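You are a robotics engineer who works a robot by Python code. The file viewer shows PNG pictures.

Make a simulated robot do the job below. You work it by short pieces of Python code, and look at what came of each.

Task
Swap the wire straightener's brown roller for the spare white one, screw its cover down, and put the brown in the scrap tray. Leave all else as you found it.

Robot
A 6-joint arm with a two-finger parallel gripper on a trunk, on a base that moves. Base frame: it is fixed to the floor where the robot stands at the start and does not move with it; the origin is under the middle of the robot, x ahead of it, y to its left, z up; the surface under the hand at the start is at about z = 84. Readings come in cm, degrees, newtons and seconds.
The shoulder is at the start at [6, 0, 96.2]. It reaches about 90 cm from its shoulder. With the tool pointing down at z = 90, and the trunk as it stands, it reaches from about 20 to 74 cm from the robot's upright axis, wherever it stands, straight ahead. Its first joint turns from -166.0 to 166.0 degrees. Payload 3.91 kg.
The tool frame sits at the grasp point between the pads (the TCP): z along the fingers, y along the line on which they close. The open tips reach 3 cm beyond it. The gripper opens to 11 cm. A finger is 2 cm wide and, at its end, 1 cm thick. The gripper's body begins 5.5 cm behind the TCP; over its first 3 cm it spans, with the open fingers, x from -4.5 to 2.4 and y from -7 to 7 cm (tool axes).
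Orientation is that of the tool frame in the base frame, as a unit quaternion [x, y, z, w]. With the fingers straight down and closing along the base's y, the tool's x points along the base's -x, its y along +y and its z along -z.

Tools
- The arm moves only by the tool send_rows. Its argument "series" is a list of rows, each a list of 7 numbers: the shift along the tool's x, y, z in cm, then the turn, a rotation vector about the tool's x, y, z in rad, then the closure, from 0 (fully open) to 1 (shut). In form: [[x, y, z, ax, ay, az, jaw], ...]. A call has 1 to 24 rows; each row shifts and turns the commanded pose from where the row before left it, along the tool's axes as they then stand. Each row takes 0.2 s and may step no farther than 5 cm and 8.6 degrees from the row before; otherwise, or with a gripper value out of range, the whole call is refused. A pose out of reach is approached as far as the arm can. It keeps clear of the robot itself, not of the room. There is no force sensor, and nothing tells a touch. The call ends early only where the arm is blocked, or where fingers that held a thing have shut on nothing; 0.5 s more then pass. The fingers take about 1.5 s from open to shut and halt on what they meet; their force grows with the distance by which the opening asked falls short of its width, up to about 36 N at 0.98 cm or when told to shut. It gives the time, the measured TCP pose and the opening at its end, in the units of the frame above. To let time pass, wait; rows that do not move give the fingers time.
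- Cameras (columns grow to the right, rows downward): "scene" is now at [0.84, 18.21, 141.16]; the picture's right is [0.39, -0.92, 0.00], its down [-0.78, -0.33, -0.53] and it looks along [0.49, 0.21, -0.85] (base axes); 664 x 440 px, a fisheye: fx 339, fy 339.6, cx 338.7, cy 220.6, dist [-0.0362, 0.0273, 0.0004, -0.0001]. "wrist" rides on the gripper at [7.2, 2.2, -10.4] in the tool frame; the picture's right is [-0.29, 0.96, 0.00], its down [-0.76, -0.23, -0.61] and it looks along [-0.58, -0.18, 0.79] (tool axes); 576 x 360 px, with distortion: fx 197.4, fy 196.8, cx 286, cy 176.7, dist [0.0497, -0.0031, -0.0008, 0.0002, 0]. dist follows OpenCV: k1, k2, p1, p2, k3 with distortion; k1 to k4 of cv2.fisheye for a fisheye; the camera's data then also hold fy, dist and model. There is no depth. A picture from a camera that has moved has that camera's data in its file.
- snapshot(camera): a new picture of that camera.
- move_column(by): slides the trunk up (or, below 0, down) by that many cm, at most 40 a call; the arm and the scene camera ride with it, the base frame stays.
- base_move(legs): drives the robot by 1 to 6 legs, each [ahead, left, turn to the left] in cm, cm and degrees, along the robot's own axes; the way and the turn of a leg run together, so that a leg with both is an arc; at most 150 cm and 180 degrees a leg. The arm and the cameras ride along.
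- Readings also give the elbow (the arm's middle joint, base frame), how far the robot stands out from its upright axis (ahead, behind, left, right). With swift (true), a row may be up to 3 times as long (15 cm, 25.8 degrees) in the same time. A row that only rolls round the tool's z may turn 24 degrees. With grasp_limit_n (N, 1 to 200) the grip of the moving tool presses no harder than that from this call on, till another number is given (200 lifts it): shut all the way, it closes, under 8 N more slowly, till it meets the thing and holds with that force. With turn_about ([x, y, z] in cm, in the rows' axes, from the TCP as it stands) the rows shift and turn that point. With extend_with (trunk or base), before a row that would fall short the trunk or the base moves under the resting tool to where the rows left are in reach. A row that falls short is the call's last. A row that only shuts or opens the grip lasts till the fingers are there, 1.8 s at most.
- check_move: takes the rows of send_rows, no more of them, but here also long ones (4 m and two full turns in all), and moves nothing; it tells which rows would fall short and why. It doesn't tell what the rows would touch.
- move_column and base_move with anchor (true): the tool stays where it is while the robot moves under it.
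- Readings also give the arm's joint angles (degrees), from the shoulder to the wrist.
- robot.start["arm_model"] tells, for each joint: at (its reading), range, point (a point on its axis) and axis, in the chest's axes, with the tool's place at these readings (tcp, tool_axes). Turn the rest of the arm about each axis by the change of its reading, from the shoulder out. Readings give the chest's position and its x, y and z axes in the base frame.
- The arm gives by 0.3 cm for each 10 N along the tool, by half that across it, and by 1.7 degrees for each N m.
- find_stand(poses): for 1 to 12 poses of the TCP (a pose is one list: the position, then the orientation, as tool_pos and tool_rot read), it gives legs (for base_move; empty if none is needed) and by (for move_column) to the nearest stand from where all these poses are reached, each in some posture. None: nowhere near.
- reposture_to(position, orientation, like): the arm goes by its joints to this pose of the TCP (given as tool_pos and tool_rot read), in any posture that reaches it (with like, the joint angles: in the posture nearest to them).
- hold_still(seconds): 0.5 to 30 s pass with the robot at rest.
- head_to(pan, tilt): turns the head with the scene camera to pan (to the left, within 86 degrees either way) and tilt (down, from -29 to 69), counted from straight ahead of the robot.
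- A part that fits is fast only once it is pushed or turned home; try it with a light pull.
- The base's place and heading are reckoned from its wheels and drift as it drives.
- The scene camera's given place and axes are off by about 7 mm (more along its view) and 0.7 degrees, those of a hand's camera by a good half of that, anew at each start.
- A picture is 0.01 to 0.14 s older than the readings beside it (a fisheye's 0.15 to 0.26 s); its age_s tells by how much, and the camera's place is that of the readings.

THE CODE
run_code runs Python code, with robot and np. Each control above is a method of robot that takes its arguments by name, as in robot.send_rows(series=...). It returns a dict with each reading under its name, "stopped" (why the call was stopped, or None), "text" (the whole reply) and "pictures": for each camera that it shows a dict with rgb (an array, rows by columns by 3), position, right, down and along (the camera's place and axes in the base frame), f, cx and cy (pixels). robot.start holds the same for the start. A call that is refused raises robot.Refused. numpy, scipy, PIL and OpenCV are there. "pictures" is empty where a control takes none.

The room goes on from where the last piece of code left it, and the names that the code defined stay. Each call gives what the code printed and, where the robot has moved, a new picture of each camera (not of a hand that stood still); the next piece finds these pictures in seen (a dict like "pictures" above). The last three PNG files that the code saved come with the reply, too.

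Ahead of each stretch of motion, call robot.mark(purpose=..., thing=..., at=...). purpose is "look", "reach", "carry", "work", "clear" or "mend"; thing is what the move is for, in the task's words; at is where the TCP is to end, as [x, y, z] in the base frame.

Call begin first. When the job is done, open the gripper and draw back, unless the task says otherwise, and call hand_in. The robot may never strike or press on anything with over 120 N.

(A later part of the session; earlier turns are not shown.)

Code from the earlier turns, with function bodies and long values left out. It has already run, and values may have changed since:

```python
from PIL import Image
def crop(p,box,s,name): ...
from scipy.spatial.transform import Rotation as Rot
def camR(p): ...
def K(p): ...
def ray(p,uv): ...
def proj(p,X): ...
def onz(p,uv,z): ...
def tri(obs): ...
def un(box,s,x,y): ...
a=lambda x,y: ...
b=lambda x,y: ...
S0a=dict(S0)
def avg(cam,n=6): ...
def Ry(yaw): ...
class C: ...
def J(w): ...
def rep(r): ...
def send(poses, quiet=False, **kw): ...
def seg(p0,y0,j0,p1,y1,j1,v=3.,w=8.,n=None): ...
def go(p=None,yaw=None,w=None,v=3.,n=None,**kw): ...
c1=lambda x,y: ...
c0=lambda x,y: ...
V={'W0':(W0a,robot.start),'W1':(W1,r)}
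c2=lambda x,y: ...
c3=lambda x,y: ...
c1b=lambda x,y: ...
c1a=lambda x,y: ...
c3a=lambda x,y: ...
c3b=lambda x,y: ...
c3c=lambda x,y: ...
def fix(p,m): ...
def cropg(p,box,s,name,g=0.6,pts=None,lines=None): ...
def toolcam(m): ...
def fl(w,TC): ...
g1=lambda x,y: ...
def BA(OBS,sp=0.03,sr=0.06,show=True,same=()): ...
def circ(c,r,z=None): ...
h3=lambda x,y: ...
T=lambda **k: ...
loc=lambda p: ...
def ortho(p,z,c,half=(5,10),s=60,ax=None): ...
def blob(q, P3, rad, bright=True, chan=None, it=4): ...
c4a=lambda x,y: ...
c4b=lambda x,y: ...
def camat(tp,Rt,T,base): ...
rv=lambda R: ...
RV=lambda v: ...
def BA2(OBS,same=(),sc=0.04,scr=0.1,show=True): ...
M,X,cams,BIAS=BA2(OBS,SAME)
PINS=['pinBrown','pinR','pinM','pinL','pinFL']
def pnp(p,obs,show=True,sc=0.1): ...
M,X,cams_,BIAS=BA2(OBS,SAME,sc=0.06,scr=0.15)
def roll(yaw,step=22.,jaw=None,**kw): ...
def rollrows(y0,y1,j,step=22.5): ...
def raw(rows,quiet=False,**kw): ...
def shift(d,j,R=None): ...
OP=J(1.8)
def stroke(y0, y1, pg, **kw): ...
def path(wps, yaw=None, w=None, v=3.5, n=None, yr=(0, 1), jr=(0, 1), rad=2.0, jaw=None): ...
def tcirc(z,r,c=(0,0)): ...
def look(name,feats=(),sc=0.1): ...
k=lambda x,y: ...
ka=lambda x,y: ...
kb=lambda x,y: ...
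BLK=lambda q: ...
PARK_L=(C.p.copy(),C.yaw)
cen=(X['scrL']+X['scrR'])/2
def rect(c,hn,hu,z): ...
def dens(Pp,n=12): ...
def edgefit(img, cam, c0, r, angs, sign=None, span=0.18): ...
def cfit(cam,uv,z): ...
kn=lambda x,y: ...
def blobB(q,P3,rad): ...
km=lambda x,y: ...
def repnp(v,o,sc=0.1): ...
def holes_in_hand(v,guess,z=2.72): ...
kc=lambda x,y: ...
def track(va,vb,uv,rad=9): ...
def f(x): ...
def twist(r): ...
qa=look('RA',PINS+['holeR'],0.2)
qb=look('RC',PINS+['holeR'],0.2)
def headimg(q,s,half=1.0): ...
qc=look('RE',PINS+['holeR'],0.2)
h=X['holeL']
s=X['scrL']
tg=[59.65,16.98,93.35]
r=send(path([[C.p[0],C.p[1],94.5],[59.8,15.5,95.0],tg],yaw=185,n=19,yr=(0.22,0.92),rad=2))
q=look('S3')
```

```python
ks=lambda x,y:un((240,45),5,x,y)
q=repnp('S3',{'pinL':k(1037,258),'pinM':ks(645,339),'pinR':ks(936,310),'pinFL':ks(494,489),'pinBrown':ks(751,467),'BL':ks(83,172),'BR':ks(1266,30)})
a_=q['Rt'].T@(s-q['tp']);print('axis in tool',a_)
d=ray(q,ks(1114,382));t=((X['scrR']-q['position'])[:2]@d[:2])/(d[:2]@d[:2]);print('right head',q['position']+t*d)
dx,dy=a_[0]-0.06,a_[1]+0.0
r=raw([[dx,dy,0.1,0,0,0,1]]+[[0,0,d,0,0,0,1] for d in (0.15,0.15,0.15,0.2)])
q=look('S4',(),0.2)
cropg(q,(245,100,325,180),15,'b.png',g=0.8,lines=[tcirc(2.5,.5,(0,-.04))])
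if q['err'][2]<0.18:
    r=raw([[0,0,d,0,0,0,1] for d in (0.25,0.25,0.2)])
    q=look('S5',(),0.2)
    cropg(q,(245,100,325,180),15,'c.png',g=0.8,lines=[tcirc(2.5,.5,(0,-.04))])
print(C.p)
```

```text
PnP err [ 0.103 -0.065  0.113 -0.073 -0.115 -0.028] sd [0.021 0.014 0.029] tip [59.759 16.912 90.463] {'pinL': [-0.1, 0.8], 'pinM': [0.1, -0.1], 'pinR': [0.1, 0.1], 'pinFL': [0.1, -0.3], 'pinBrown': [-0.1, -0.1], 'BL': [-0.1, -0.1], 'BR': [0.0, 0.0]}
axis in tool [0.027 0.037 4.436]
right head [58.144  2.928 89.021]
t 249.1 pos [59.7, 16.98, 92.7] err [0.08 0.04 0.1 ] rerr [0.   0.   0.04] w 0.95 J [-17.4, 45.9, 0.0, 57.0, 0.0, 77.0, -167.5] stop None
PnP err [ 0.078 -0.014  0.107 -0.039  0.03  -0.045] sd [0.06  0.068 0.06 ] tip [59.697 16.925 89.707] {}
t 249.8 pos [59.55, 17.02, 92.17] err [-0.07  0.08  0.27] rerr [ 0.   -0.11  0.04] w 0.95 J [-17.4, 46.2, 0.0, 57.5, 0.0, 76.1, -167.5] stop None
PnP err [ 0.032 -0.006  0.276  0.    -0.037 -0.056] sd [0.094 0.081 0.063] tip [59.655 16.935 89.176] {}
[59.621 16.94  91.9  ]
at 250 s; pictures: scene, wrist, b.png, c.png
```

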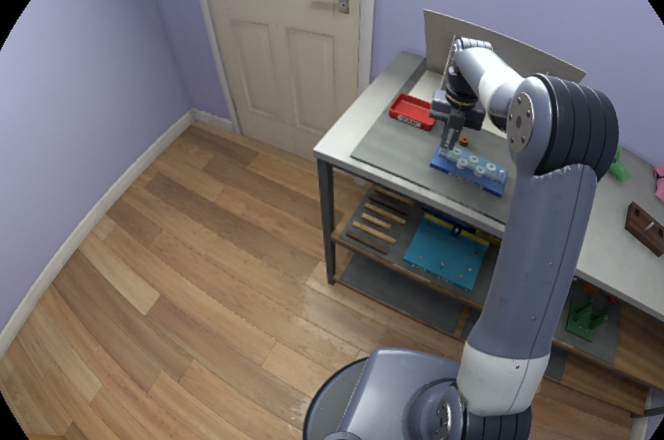

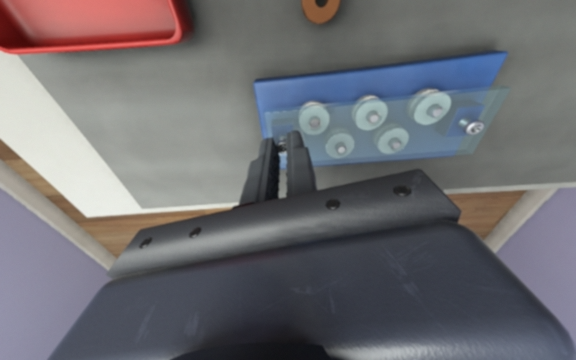

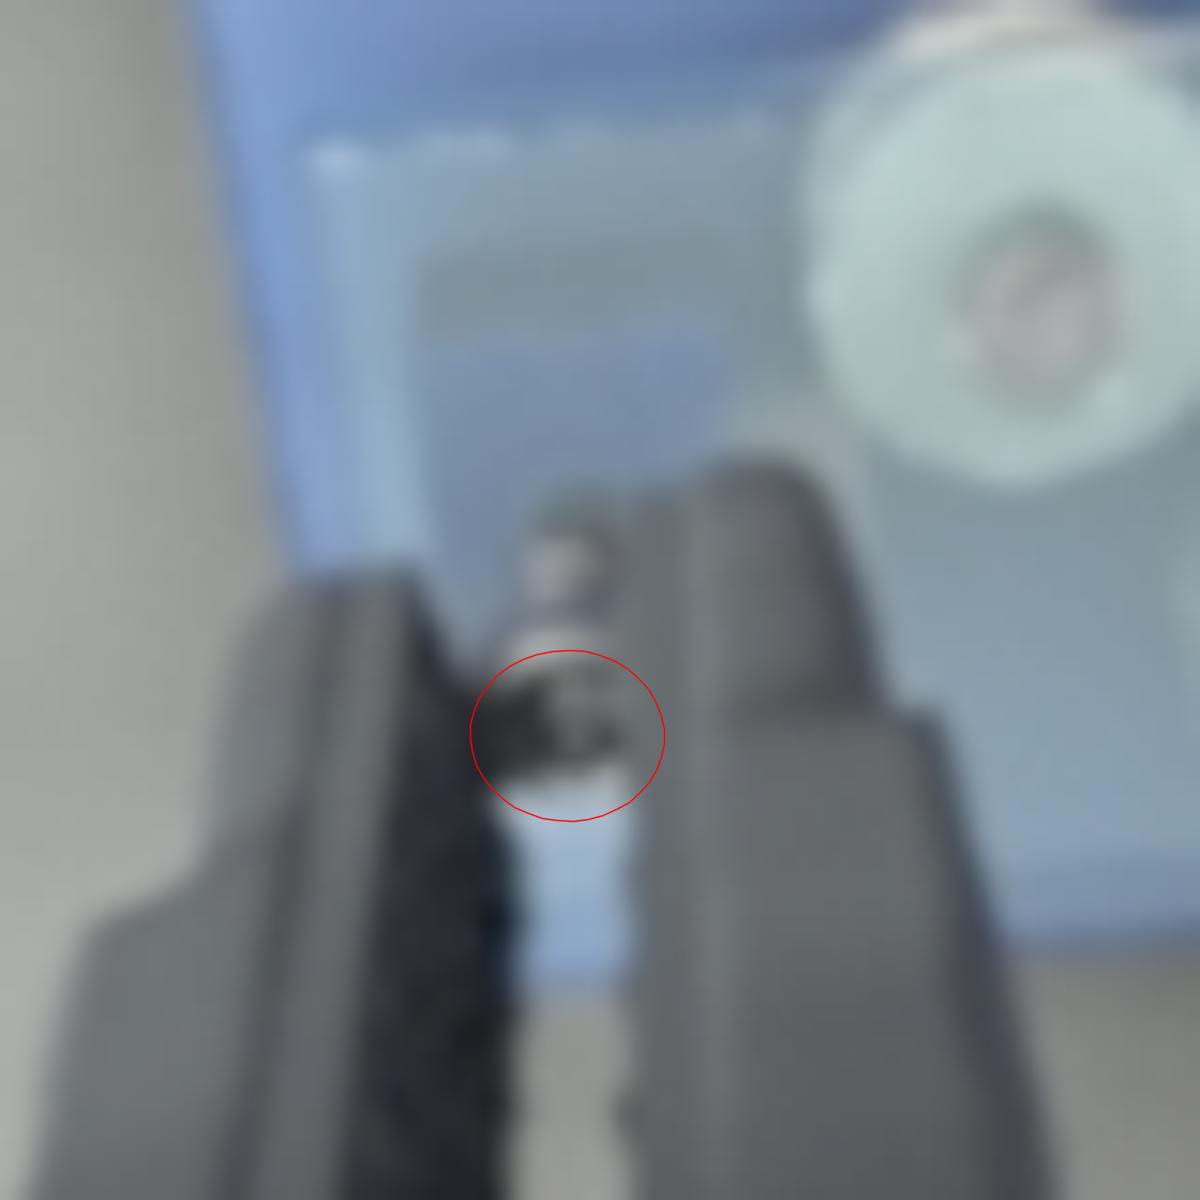

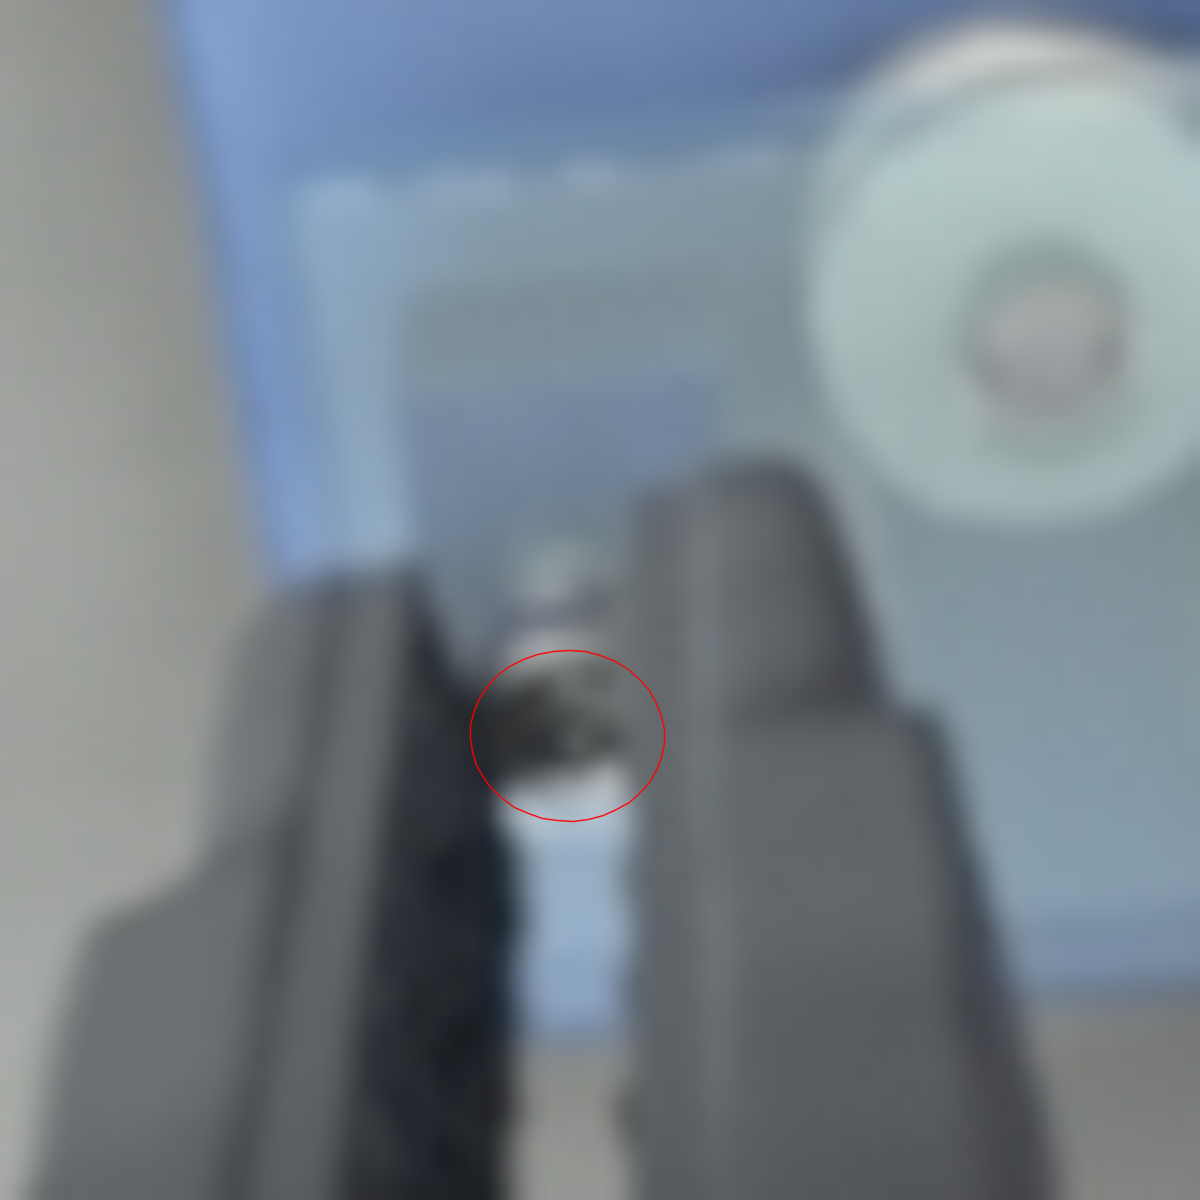

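```python
robot.mark(purpose='work',thing='left cover screw',at=[59.62,16.96,91.79])
r=raw(rollrows(185,165,1,10)+rollrows(165,-150,1))
r=stroke(185,-150,[59.62,16.96,91.92])
raw([[0,0,0,0,0,0,OP]])
q=look('S6',['holeL'],0.2);print('axis in tool',q['Rt'].T@(s-q['tp']))
box=(255,120,315,175)
Image.fromarray(np.hstack([cropg(t,box,11,None,g=0.8) for t in (cams['L3'],q)])).save('a.png')
```

```text
t 253.4 pos [59.77, 16.81, 92.04] err [ 0.15 -0.13  0.14] rerr [-0.17  0.19 -0.09] w 0.95 J [-17.5, 46.4, 0.0, 57.3, -0.1, 76.5, 167.5] stop None
t 258.2 pos [59.72, 16.78, 92.04] err [ 0.1  -0.18  0.12] rerr [-0.12  0.22 -0.07] w 0.95 J [-17.4, 46.5, 0.0, 57.3, 0.0, 76.3, -167.4] stop None
t 261.7 pos [59.7, 16.9, 91.93] err [ 0.08 -0.06  0.01] rerr [-0.39  0.13 -0.34] w 0.95 J [-17.5, 46.5, 0.0, 57.4, -0.3, 76.2, 168.0] stop None
t 262.3 pos [59.65, 17.04, 91.85] err [ 0.03  0.08 -0.07] rerr [0.11 0.03 0.13] w 1.85 J [-17.5, 46.5, 0.0, 57.4, 0.2, 76.1, 167.3] stop None
PnP err [ 0.09   0.076 -0.004  0.089  0.082  0.08 ] sd [0.075 0.061 0.072] tip [59.706 17.041 88.916] {}
axis in tool [-0.007  0.187  2.889]
at 262 s; pictures: scene, wrist, a.png
```

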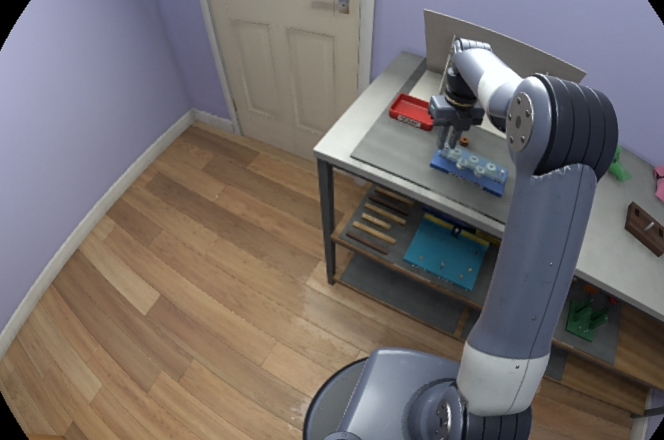

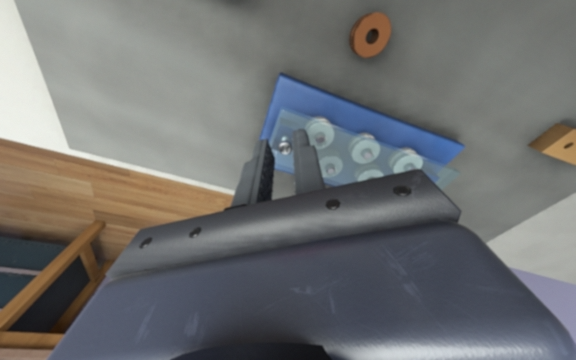

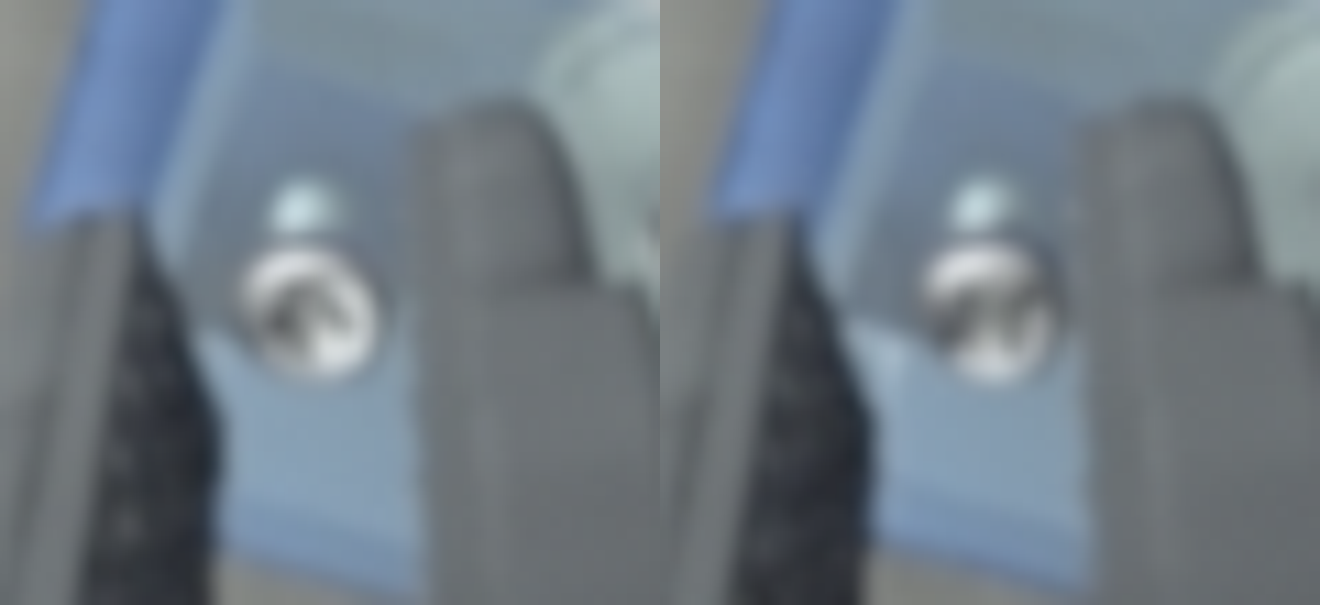

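```python
pg=[59.65,16.94,91.90]
raw([shift(np.array(pg)-C.p,OP)]+rollrows(C.yaw,185,OP)+[[0,0,0,0,0,0,1]]);r=raw(rollrows(185,-150,1))
for zg in (91.89,91.87,91.82): stroke(185,-150,[pg[0],pg[1],zg])
raw([[0,0,0,0,0,0,OP]]);qa=look('S7',(),0.2)
raw(rollrows(C.yaw,-60,OP)+[[0,0,0,0,0,0,1]]);raw(rollrows(-60,-150,1,15))
raw([[0,0,0,0,0,0,OP]]);qb=look('S8',(),0.2)
Image.fromarray(np.vstack([np.hstack([cropg(t,box,11,None,g=0.8) for t in ts]) for ts in((cams['L1'],cams['L2']),(qa,qb))])).save('a.png')
```

```text
t 266.4 pos [59.75, 16.86, 91.95] err [ 0.1  -0.08  0.05] rerr [-0.22 -0.12 -0.07] w 0.96 J [-17.5, 46.4, 0.0, 57.4, -0.2, 76.1, -167.4] stop None
t 269.9 pos [59.75, 16.93, 91.96] err [ 0.1  -0.01  0.06] rerr [ 0.    0.   -0.34] w 0.95 J [-17.5, 46.4, 0.0, 57.4, 0.0, 76.0, 167.8] stop None
t 274.4 pos [59.73, 17.0, 91.9] err [0.08 0.06 0.01] rerr [-0.23  0.1  -0.19] w 0.95 J [-17.5, 46.6, 0.0, 57.1, -0.1, 76.4, -167.4] stop None
t 277.8 pos [59.79, 16.9, 91.91] err [ 0.14 -0.04  0.02] rerr [ 0.13  0.39 -0.09] w 0.96 J [-17.4, 46.6, 0.0, 57.2, 0.1, 76.3, 167.5] stop None
t 282.6 pos [59.79, 16.89, 91.89] err [ 0.14 -0.05  0.02] rerr [-0.34 -0.01 -0.07] w 0.96 J [-17.6, 46.6, 0.0, 57.2, -0.3, 76.2, -167.3] stop None
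t 286.2 pos [59.83, 16.94, 91.9] err [0.18 0.   0.03] rerr [ 0.11  0.03 -0.34] w 0.95 J [-17.4, 46.5, 0.0, 57.5, 0.2, 75.9, 167.7] stop None
t 290.7 pos [59.8, 16.93, 91.94] err [ 0.15 -0.01  0.12] rerr [-0.22 -0.24 -0.07] w 0.95 J [-17.5, 46.4, 0.0, 57.6, -0.2, 75.7, -167.3] stop None
t 294.2 pos [59.69, 16.89, 91.92] err [ 0.04 -0.05  0.1 ] rerr [0.22 0.06 0.13] w 0.93 J [-17.3, 46.6, 0.0, 57.3, 0.2, 76.2, 167.2] stop None
t 294.7 pos [59.78, 16.85, 91.85] err [ 0.13 -0.09  0.03] rerr [0.08 0.14 0.02] w 1.83 J [-17.3, 46.6, 0.0, 57.2, 0.2, 76.3, 167.3] stop None
PnP err [ 0.152 -0.079  0.073  0.016  0.106 -0.093] sd [0.064 0.06  0.066] tip [59.797 16.862 88.893] {}
t 296.4 pos [59.85, 16.79, 91.77] err [ 0.2  -0.15 -0.05] rerr [-0.2   0.11  0.41] w 0.9 J [-17.5, 46.6, 0.0, 57.2, -0.1, 76.3, 77.2] stop None
t 298.1 pos [59.91, 16.95, 91.9] err [0.26 0.01 0.08] rerr [-0.03  0.11  0.13] w 0.91 J [-17.5, 46.6, 0.0, 57.2, 0.0, 76.2, 167.3] stop None
t 298.6 pos [59.75, 17.02, 91.98] err [0.1  0.08 0.16] rerr [-0.08 -0.14  0.02] w 1.84 J [-17.5, 46.4, 0.0, 57.5, -0.1, 75.9, 167.5] stop None
PnP err [ 0.075  0.064  0.162 -0.073 -0.069  0.023] sd [0.061 0.061 0.061] tip [59.729 17.    88.982] {}
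at 299 s; pictures: scene, wrist, a.png
```

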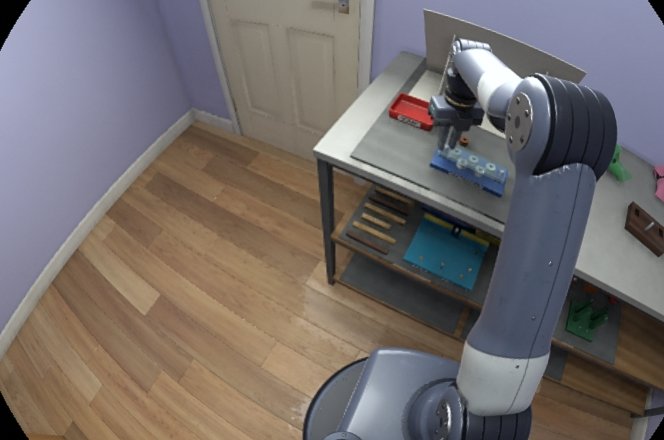

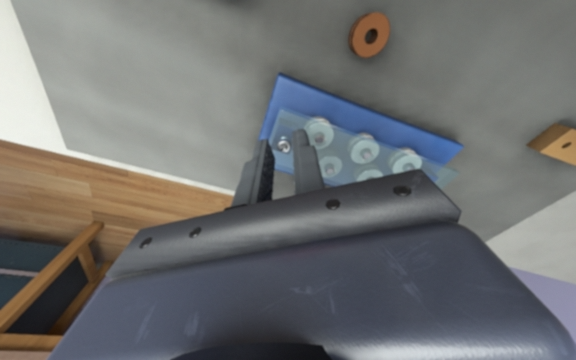

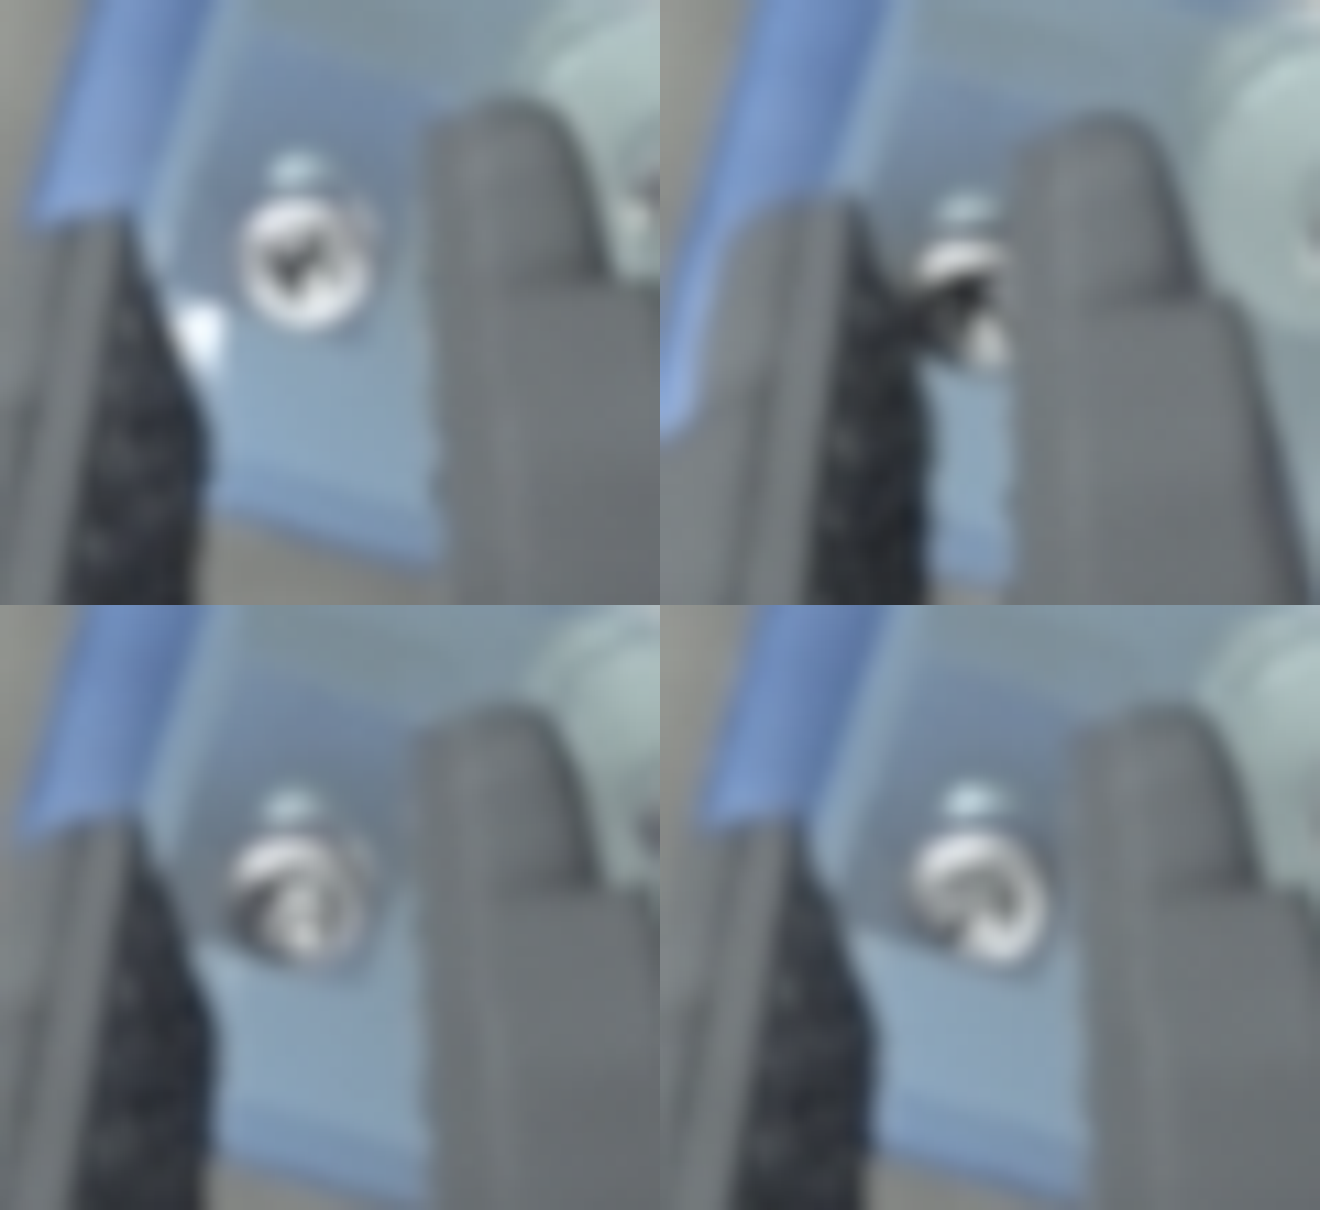

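```python
raw([shift([0,0,-0.05],OP)]+rollrows(C.yaw,0,OP)+[[0,0,0,0,0,0,1]]);raw(rollrows(0,-150,1,15))
raw([[0,0,0,0,0,0,OP]]);qc=look('S9',(),0.2)
Image.fromarray(np.vstack([np.hstack([cropg(t,box,11,None,g=0.8) for t in ts]) for ts in((cams['L1'],qa),(qb,qc))])).save('a.png')
```

```text
t 301.1 pos [59.95, 16.97, 91.86] err [0.3  0.03 0.09] rerr [-0.34  0.11 -0.  ] w 0.88 J [-17.5, 46.8, 0.0, 56.9, -0.2, 76.5, 17.5] stop None
t 303.5 pos [59.79, 16.94, 91.91] err [0.14 0.   0.14] rerr [-0.03  0.11  0.02] w 0.88 J [-17.5, 46.6, 0.0, 57.2, 0.0, 76.3, 167.5] stop None
t 304.1 pos [59.67, 16.94, 91.78] err [0.02 0.   0.01] rerr [-0.17  0.19 -0.09] w 1.82 J [-17.5, 46.7, 0.0, 57.2, -0.1, 76.3, 167.7] stop None
PnP err [ 0.062  0.017  0.076 -0.159  0.122 -0.085] sd [0.067 0.062 0.075] tip [59.706 16.949 88.846] {}
at 304 s; pictures: scene, wrist, a.png
```

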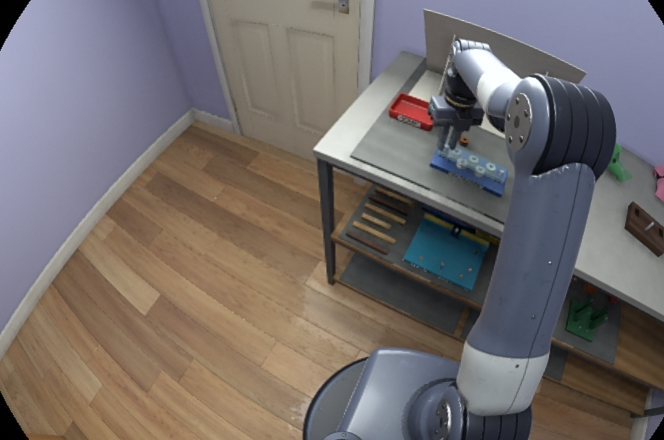

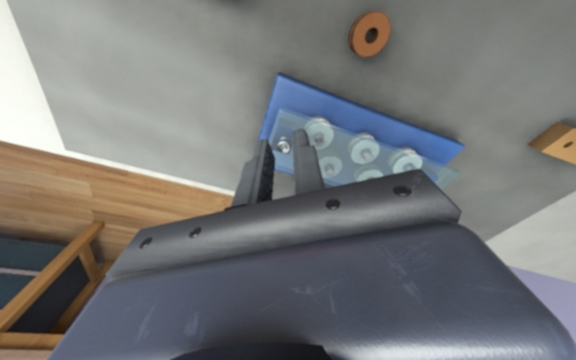

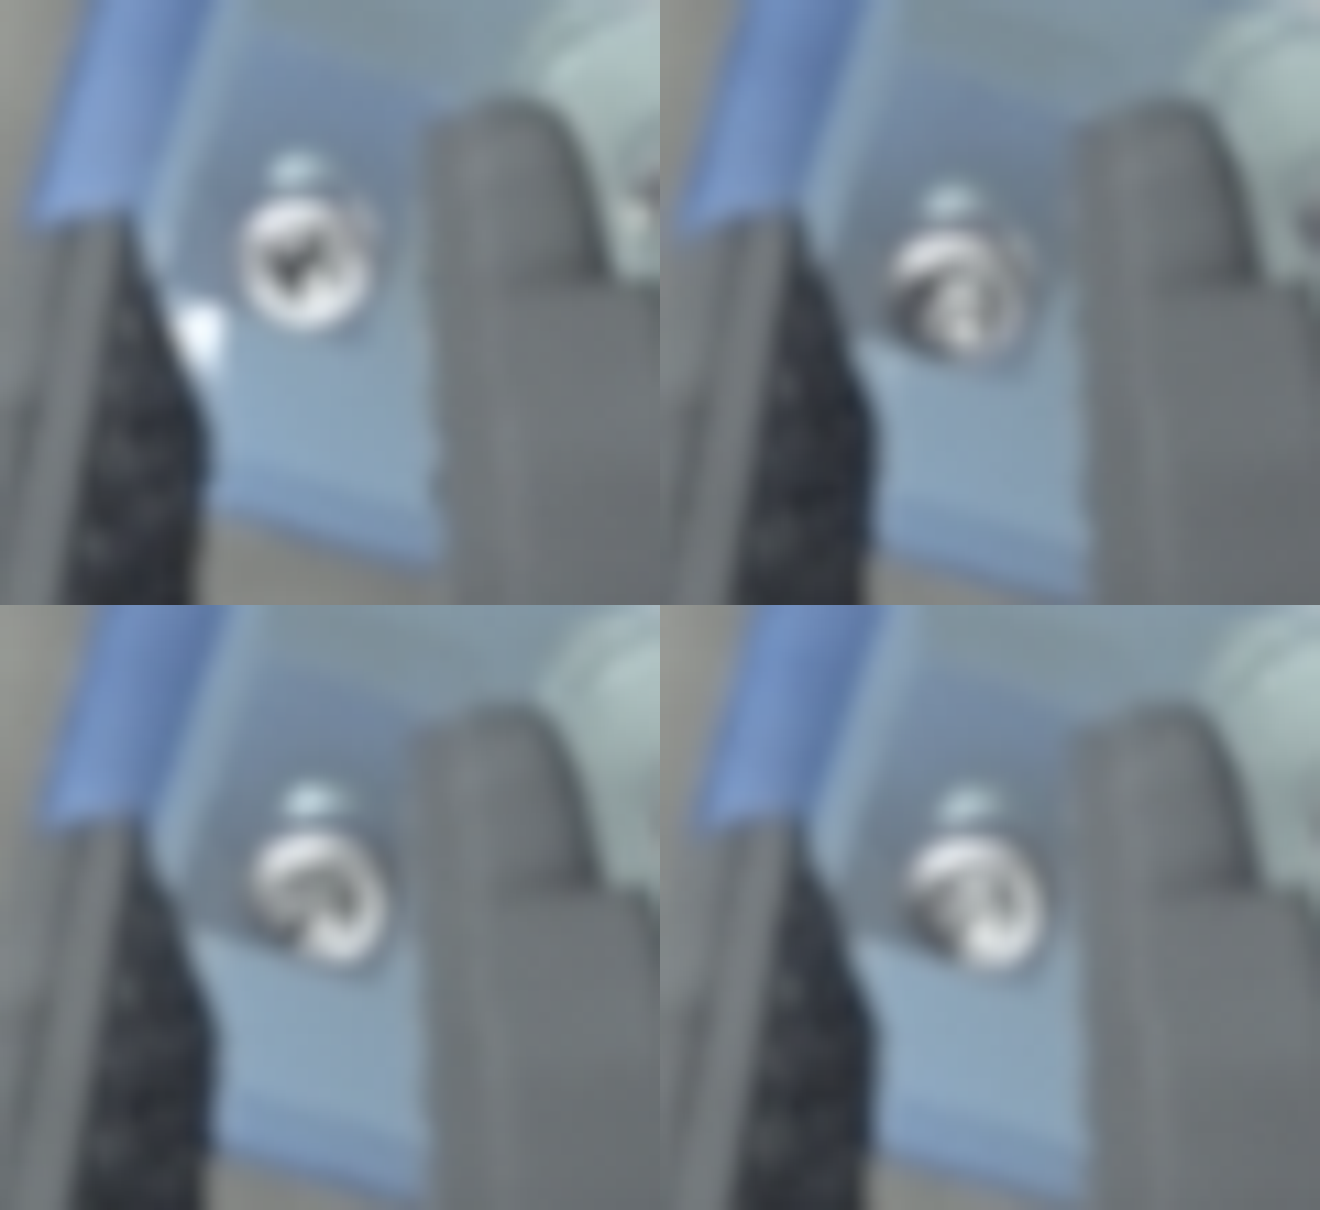

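```python
kt=lambda x,y:un((430,120),8,x,y);kl=lambda x,y:un((0,0),6,x,y)
FRt,e=T(B1=kt(255,418),L4=kl(1075,232));print('tray front right rim',FRt,e)
print('front left',onz(cams['L4'],kl(30,292),FRt[2]),'back left',onz(cams['B1'],kt(1130,712),FRt[2]),'back',onz(cams['B1'],kt(280,848),FRt[2]))
def chk(p,Rn):
    rows=[[*map(float,C.R.T@(np.array([C.p[0],C.p[1],94])-C.p)),0,0,0,OP],[*map(float,C.R.T@(np.array(p)-[C.p[0],C.p[1],94])),*map(float,Rot.from_matrix(C.R.T@Rn).as_rotvec()),OP]]
    print(robot.check_move(series=rows)['text'])
chk([70.5,25.3,88.6],Ry(-140));chk([70.5,25.3,92],Ry(-140))
RT=Ry(-140)@RV([0,13,0]);print(RT[:,2])
chk([70.3,25.3,88.6],RT);chk([70.3,25.3,92],RT)
```

```text
tray front right rim [67.597 21.829 87.649] [array([ 1.3, -0.2]), array([ 1.2, -0.7])]
front left [68.904 32.711 87.649] back left [77.303 31.818 87.649] back [76.516 22.603 87.649]
would fall short: row 2 (row 2: joint 3 at its end (1 is at the shoulder); short by 0.7 cm and 0.0 degrees; the last pose is in reach with the trunk moved by 5.0 cm; with extend_with the robot looks for a place from which the rows are in reach)
would fall short: row 2 (row 2: joint 3 at its end (1 is at the shoulder); short by 1.3 cm and 1.0 degrees; the last pose is in reach with the trunk moved by 10.0 cm; with extend_with the robot looks for a place from which the rows are in reach)
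[ 0.172  0.145 -0.974]
every row is in reach
every row is in reach
at 304 s; pictures: scene, wrist
```

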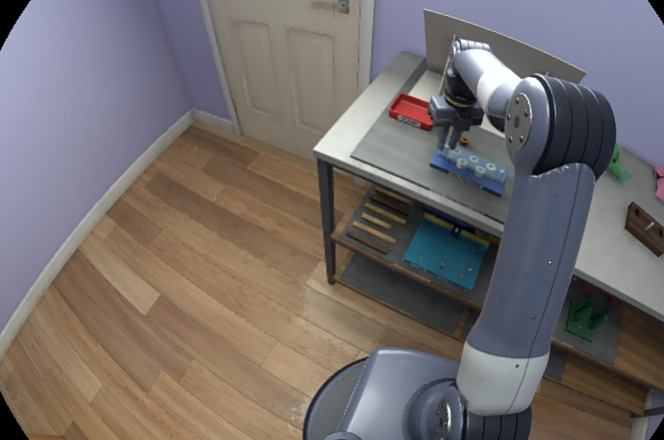

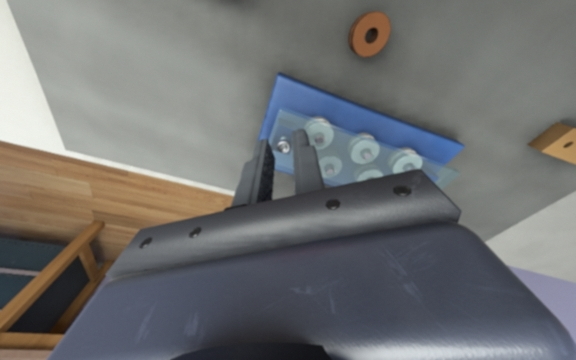

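```python
RT=Ry(-146)@RV([0,16,0]);zt=RT[:,2]
pk=np.array([X['brownP'][0],X['brownP'][1],85.75])-2.62*zt;pl=np.array([72.5,26.8,85.75+0.3])-2.62*zt
print(pk,pl,pk+3*zt);chk(pl,RT);chk(pl+[0,0,4.2],RT)
def withR(ps,Rn,fr=(0,1)):
    v=Rot.from_matrix(C.R.T@Rn).as_rotvec();n=len(ps)
    return [(p,C.R@Rot.from_rotvec(v*np.clip(((i+1)/n-fr[0])/(fr[1]-fr[0]),0,1)).as_matrix(),j) for i,(p,y,j) in enumerate(ps)]
robot.mark(purpose='reach',thing='brown roller',at=pk.tolist())
r=send(withR(path([[C.p[0],C.p[1],94.0],[pk[0],pk[1],93.4],pk],w=3.8,n=13,jr=(0.25,0.7),rad=2),RT,(0.2,0.7)))
q=look('T1');print('brown in tool',q['Rt'].T@(X['brownP']-q['tp']))
cropg(q,(220,90,350,190),10,'a.png',g=0.8,lines=[proj(q,circ(X['brownP'],1.2))])
```

```text
[67.046 12.3   88.269] [71.901 26.396 88.569] [67.732 12.762 85.385]
every row is in reach
every row is in reach
t 307.0 pos [67.17, 12.3, 88.35] err [0.12 0.   0.08] rerr [-0.09  0.12 -0.2 ] w 3.74 J [-9.1, 50.5, 0.0, 58.1, 7.8, 57.0, 152.0] stop None
PnP err [ 0.103 -0.04   0.076 -0.094  0.092 -0.237] sd [0.056 0.056 0.053] tip [67.832 12.715 85.459] {}
brown in tool [ 0.067 -0.094  2.176]
at 307 s; pictures: scene, wrist, a.png
```

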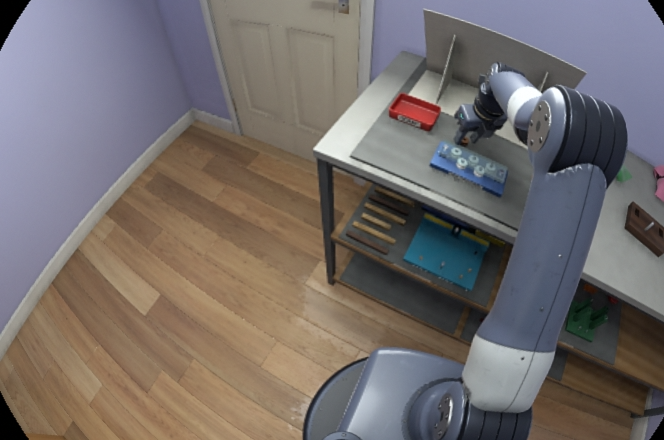

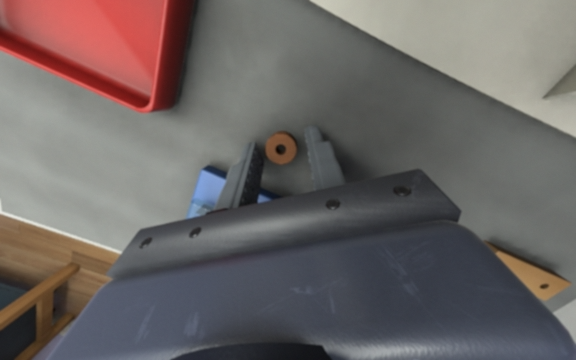

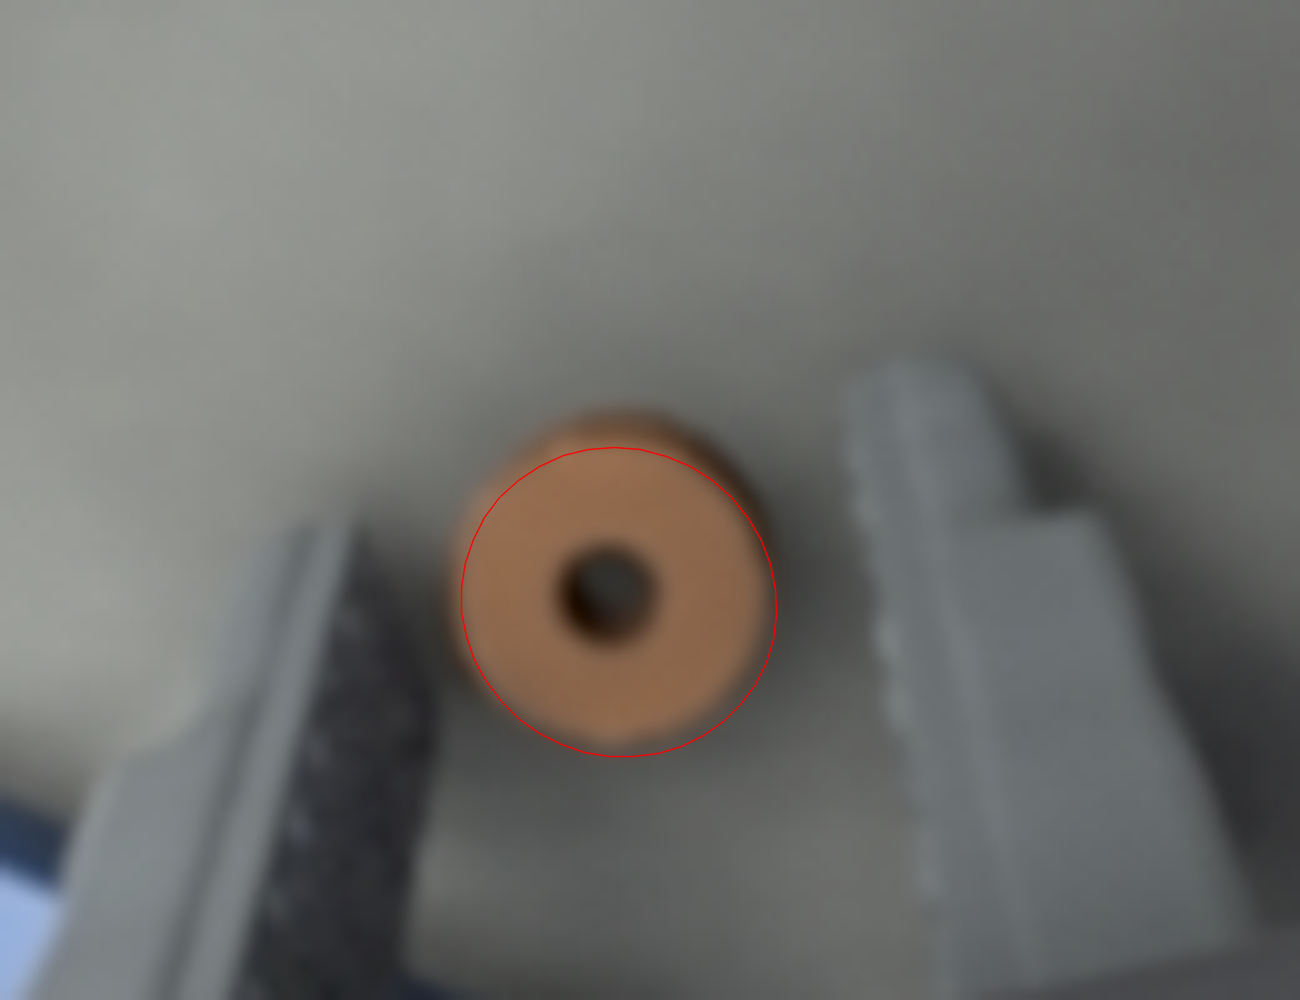

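```python
r=raw([[0,0,0,0,0,0,1]],grasp_limit_n=15);assert 2.1<r['grip_width']<2.6
robot.mark(purpose='carry',thing='brown roller',at=pl.tolist())
r=send(withR(path([[pk[0],pk[1],93.0],[pl[0],pl[1],93.0],pl],n=15,rad=2),RT))
q=look('T2');cropg(q,(150,40,420,220),5,'a.png',g=0.8)
S=avg('scene');crop(S,(375,70,525,200),8,'b.png')
```

```text
t 308.4 pos [67.07, 12.28, 88.19] err [ 0.02 -0.02 -0.08] rerr [ 0.02 -0.2  -0.33] w 2.28 J [-9.2, 50.3, 0.0, 58.5, 7.8, 56.6, 152.0] stop None
t 311.7 pos [71.96, 26.34, 88.74] err [ 0.06 -0.06  0.17] rerr [-0.05 -0.34 -0.35] w 2.28 J [-20.7, 65.9, 0.0, 28.0, 3.7, 70.3, 166.3] stop None
PnP err [ 0.085 -0.046  0.17  -0.062 -0.211 -0.214] sd [0.06  0.054 0.061] tip [72.684 26.807 85.856] {}
at 312 s; pictures: scene, wrist, a.png, b.png
```

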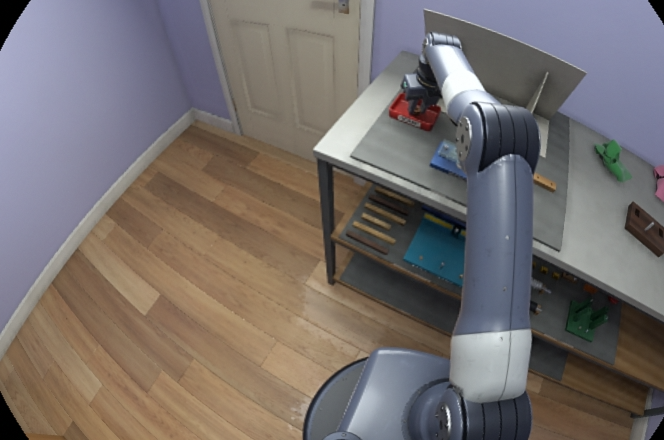

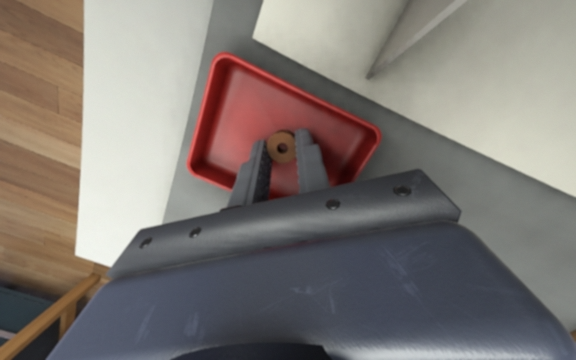

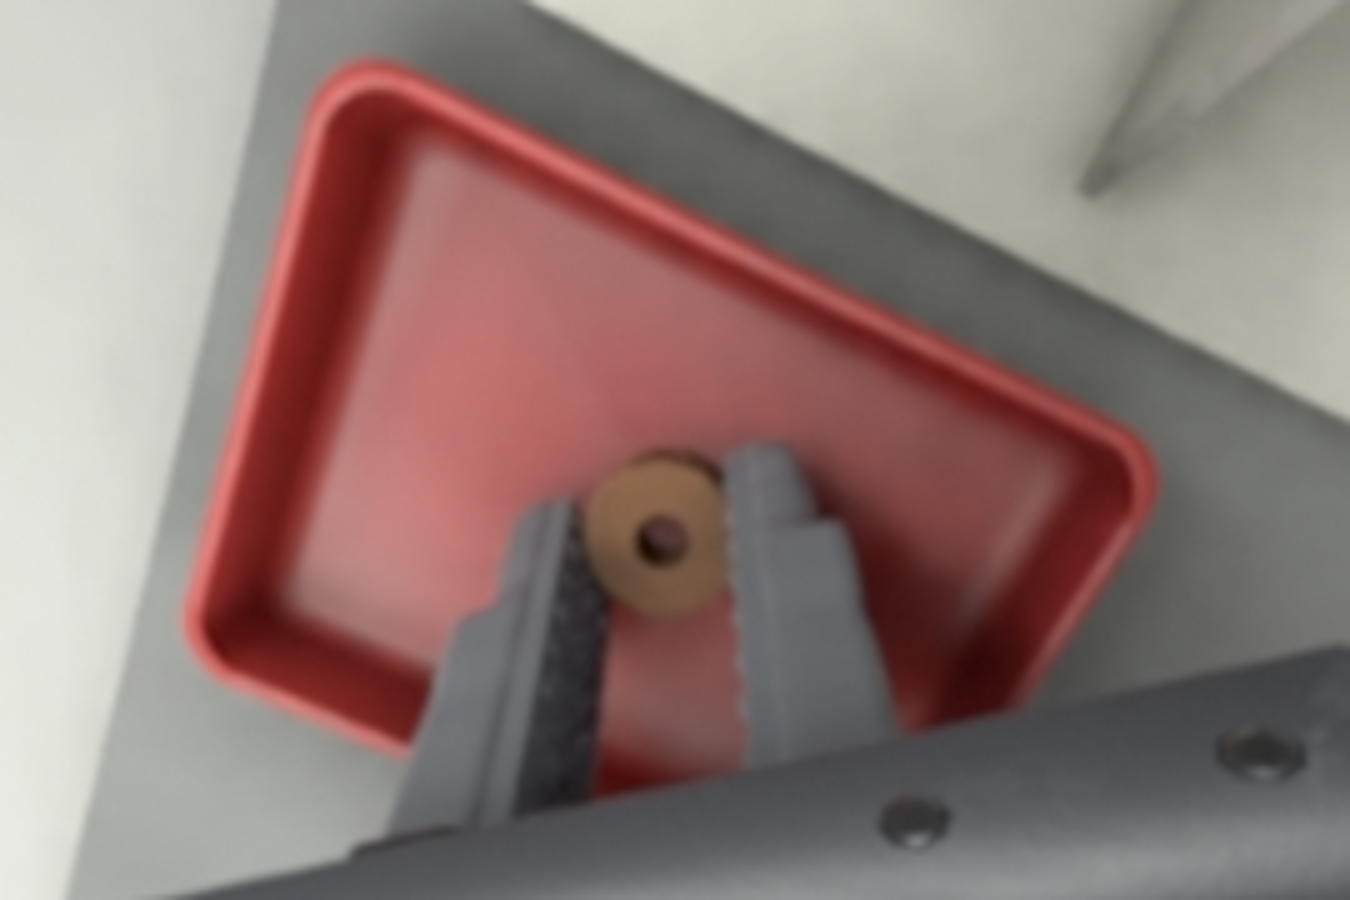

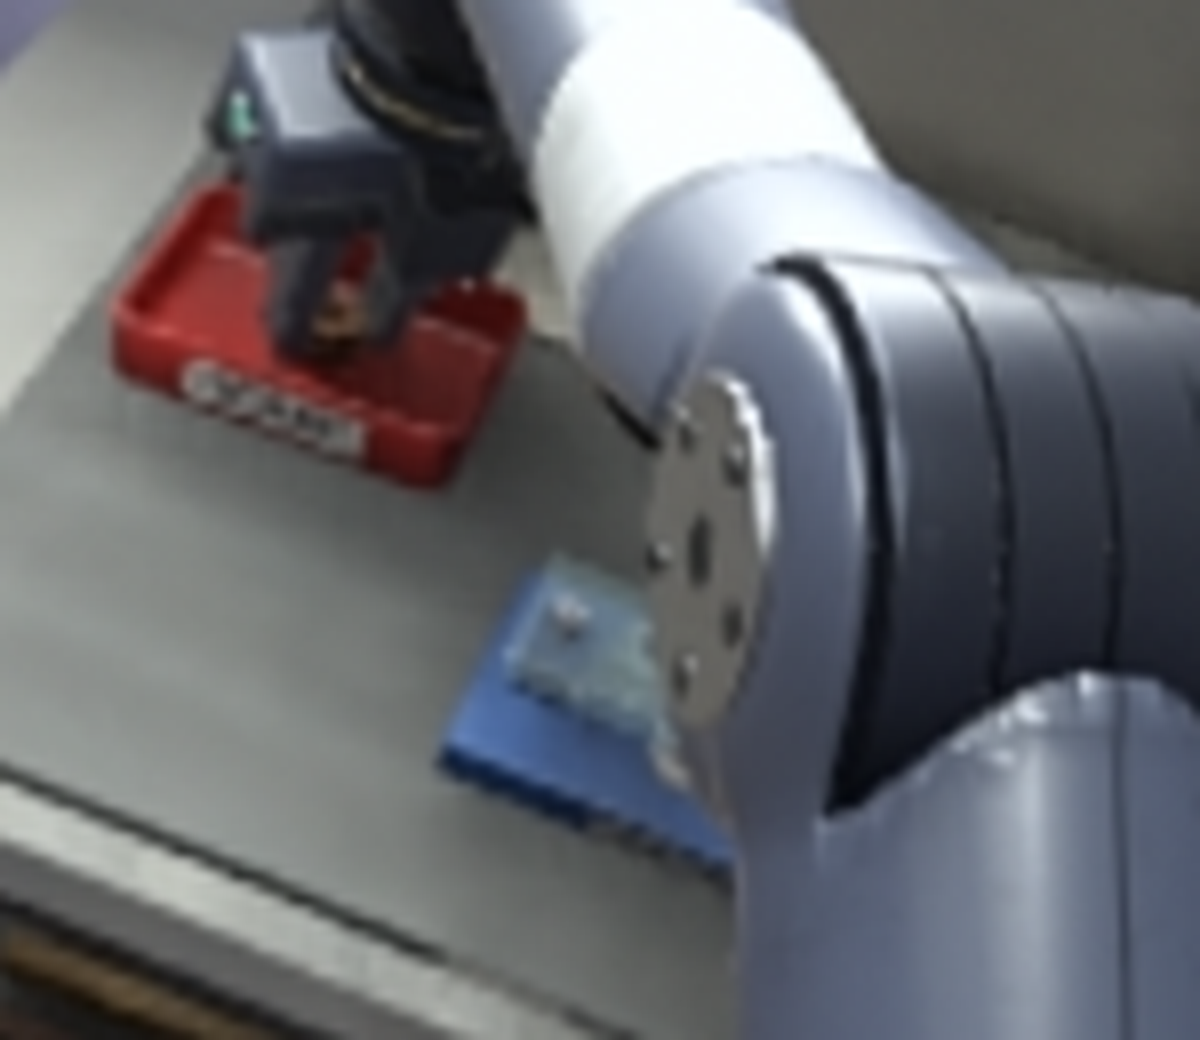

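```python
end=[54.0,1.5,100.0]
robot.mark(purpose='clear',thing='brown roller',at=end)
raw([[0,0,0,0,0,0,J(3.2)]],grasp_limit_n=200)
r=send(withR(path([[pl[0]-0.6,pl[1]-0.4,96.0],end],w=11,n=17,jr=(0.28,0.85),rad=3),Ry(-160),(0.3,1)));C.yaw=-160
q=look('F',PINS+['holeL','holeR'])
c=proj(q,cen)
cropg(q,(int(c[0]-110),int(c[1]-60),int(c[0]+90),int(c[1]+45)),7,'a.png',g=1,lines=[proj(q,circ(X[n],.5)) for n in('scrL','scrR')])
S=avg('scene')
Image.fromarray(np.vstack([cropg(t,(375,80,570,205),6,None,g=1) for t in (S0a,S)])).save('b.png')
```

```text
t 312.2 pos [71.95, 26.37, 88.7] err [ 0.05 -0.03  0.13] rerr [-0.09 -0.24 -0.34] w 3.17 J [-20.8, 66.0, 0.0, 27.8, 3.6, 70.4, 166.3] stop None
t 316.0 pos [54.16, 1.4, 100.14] err [ 0.16 -0.1   0.14] rerr [-0.13  0.09  0.15] w 11.01 J [-1.8, 29.8, 0.0, 70.0, -0.1, 80.3, 161.6] stop None
PnP err [ 0.123 -0.094  0.146 -0.099  0.083  0.032] sd [0.03  0.031 0.047] tip [54.119  1.401 97.146] {'pinBrown': [0.1, 0.1], 'pinR': [-0.1, 0.2], 'pinM': [0.0, -0.2], 'pinL': [-0.1, -0.0], 'pinFL': [0.2, -0.0]}
at 316 s; pictures: scene, wrist, a.png, b.png
```

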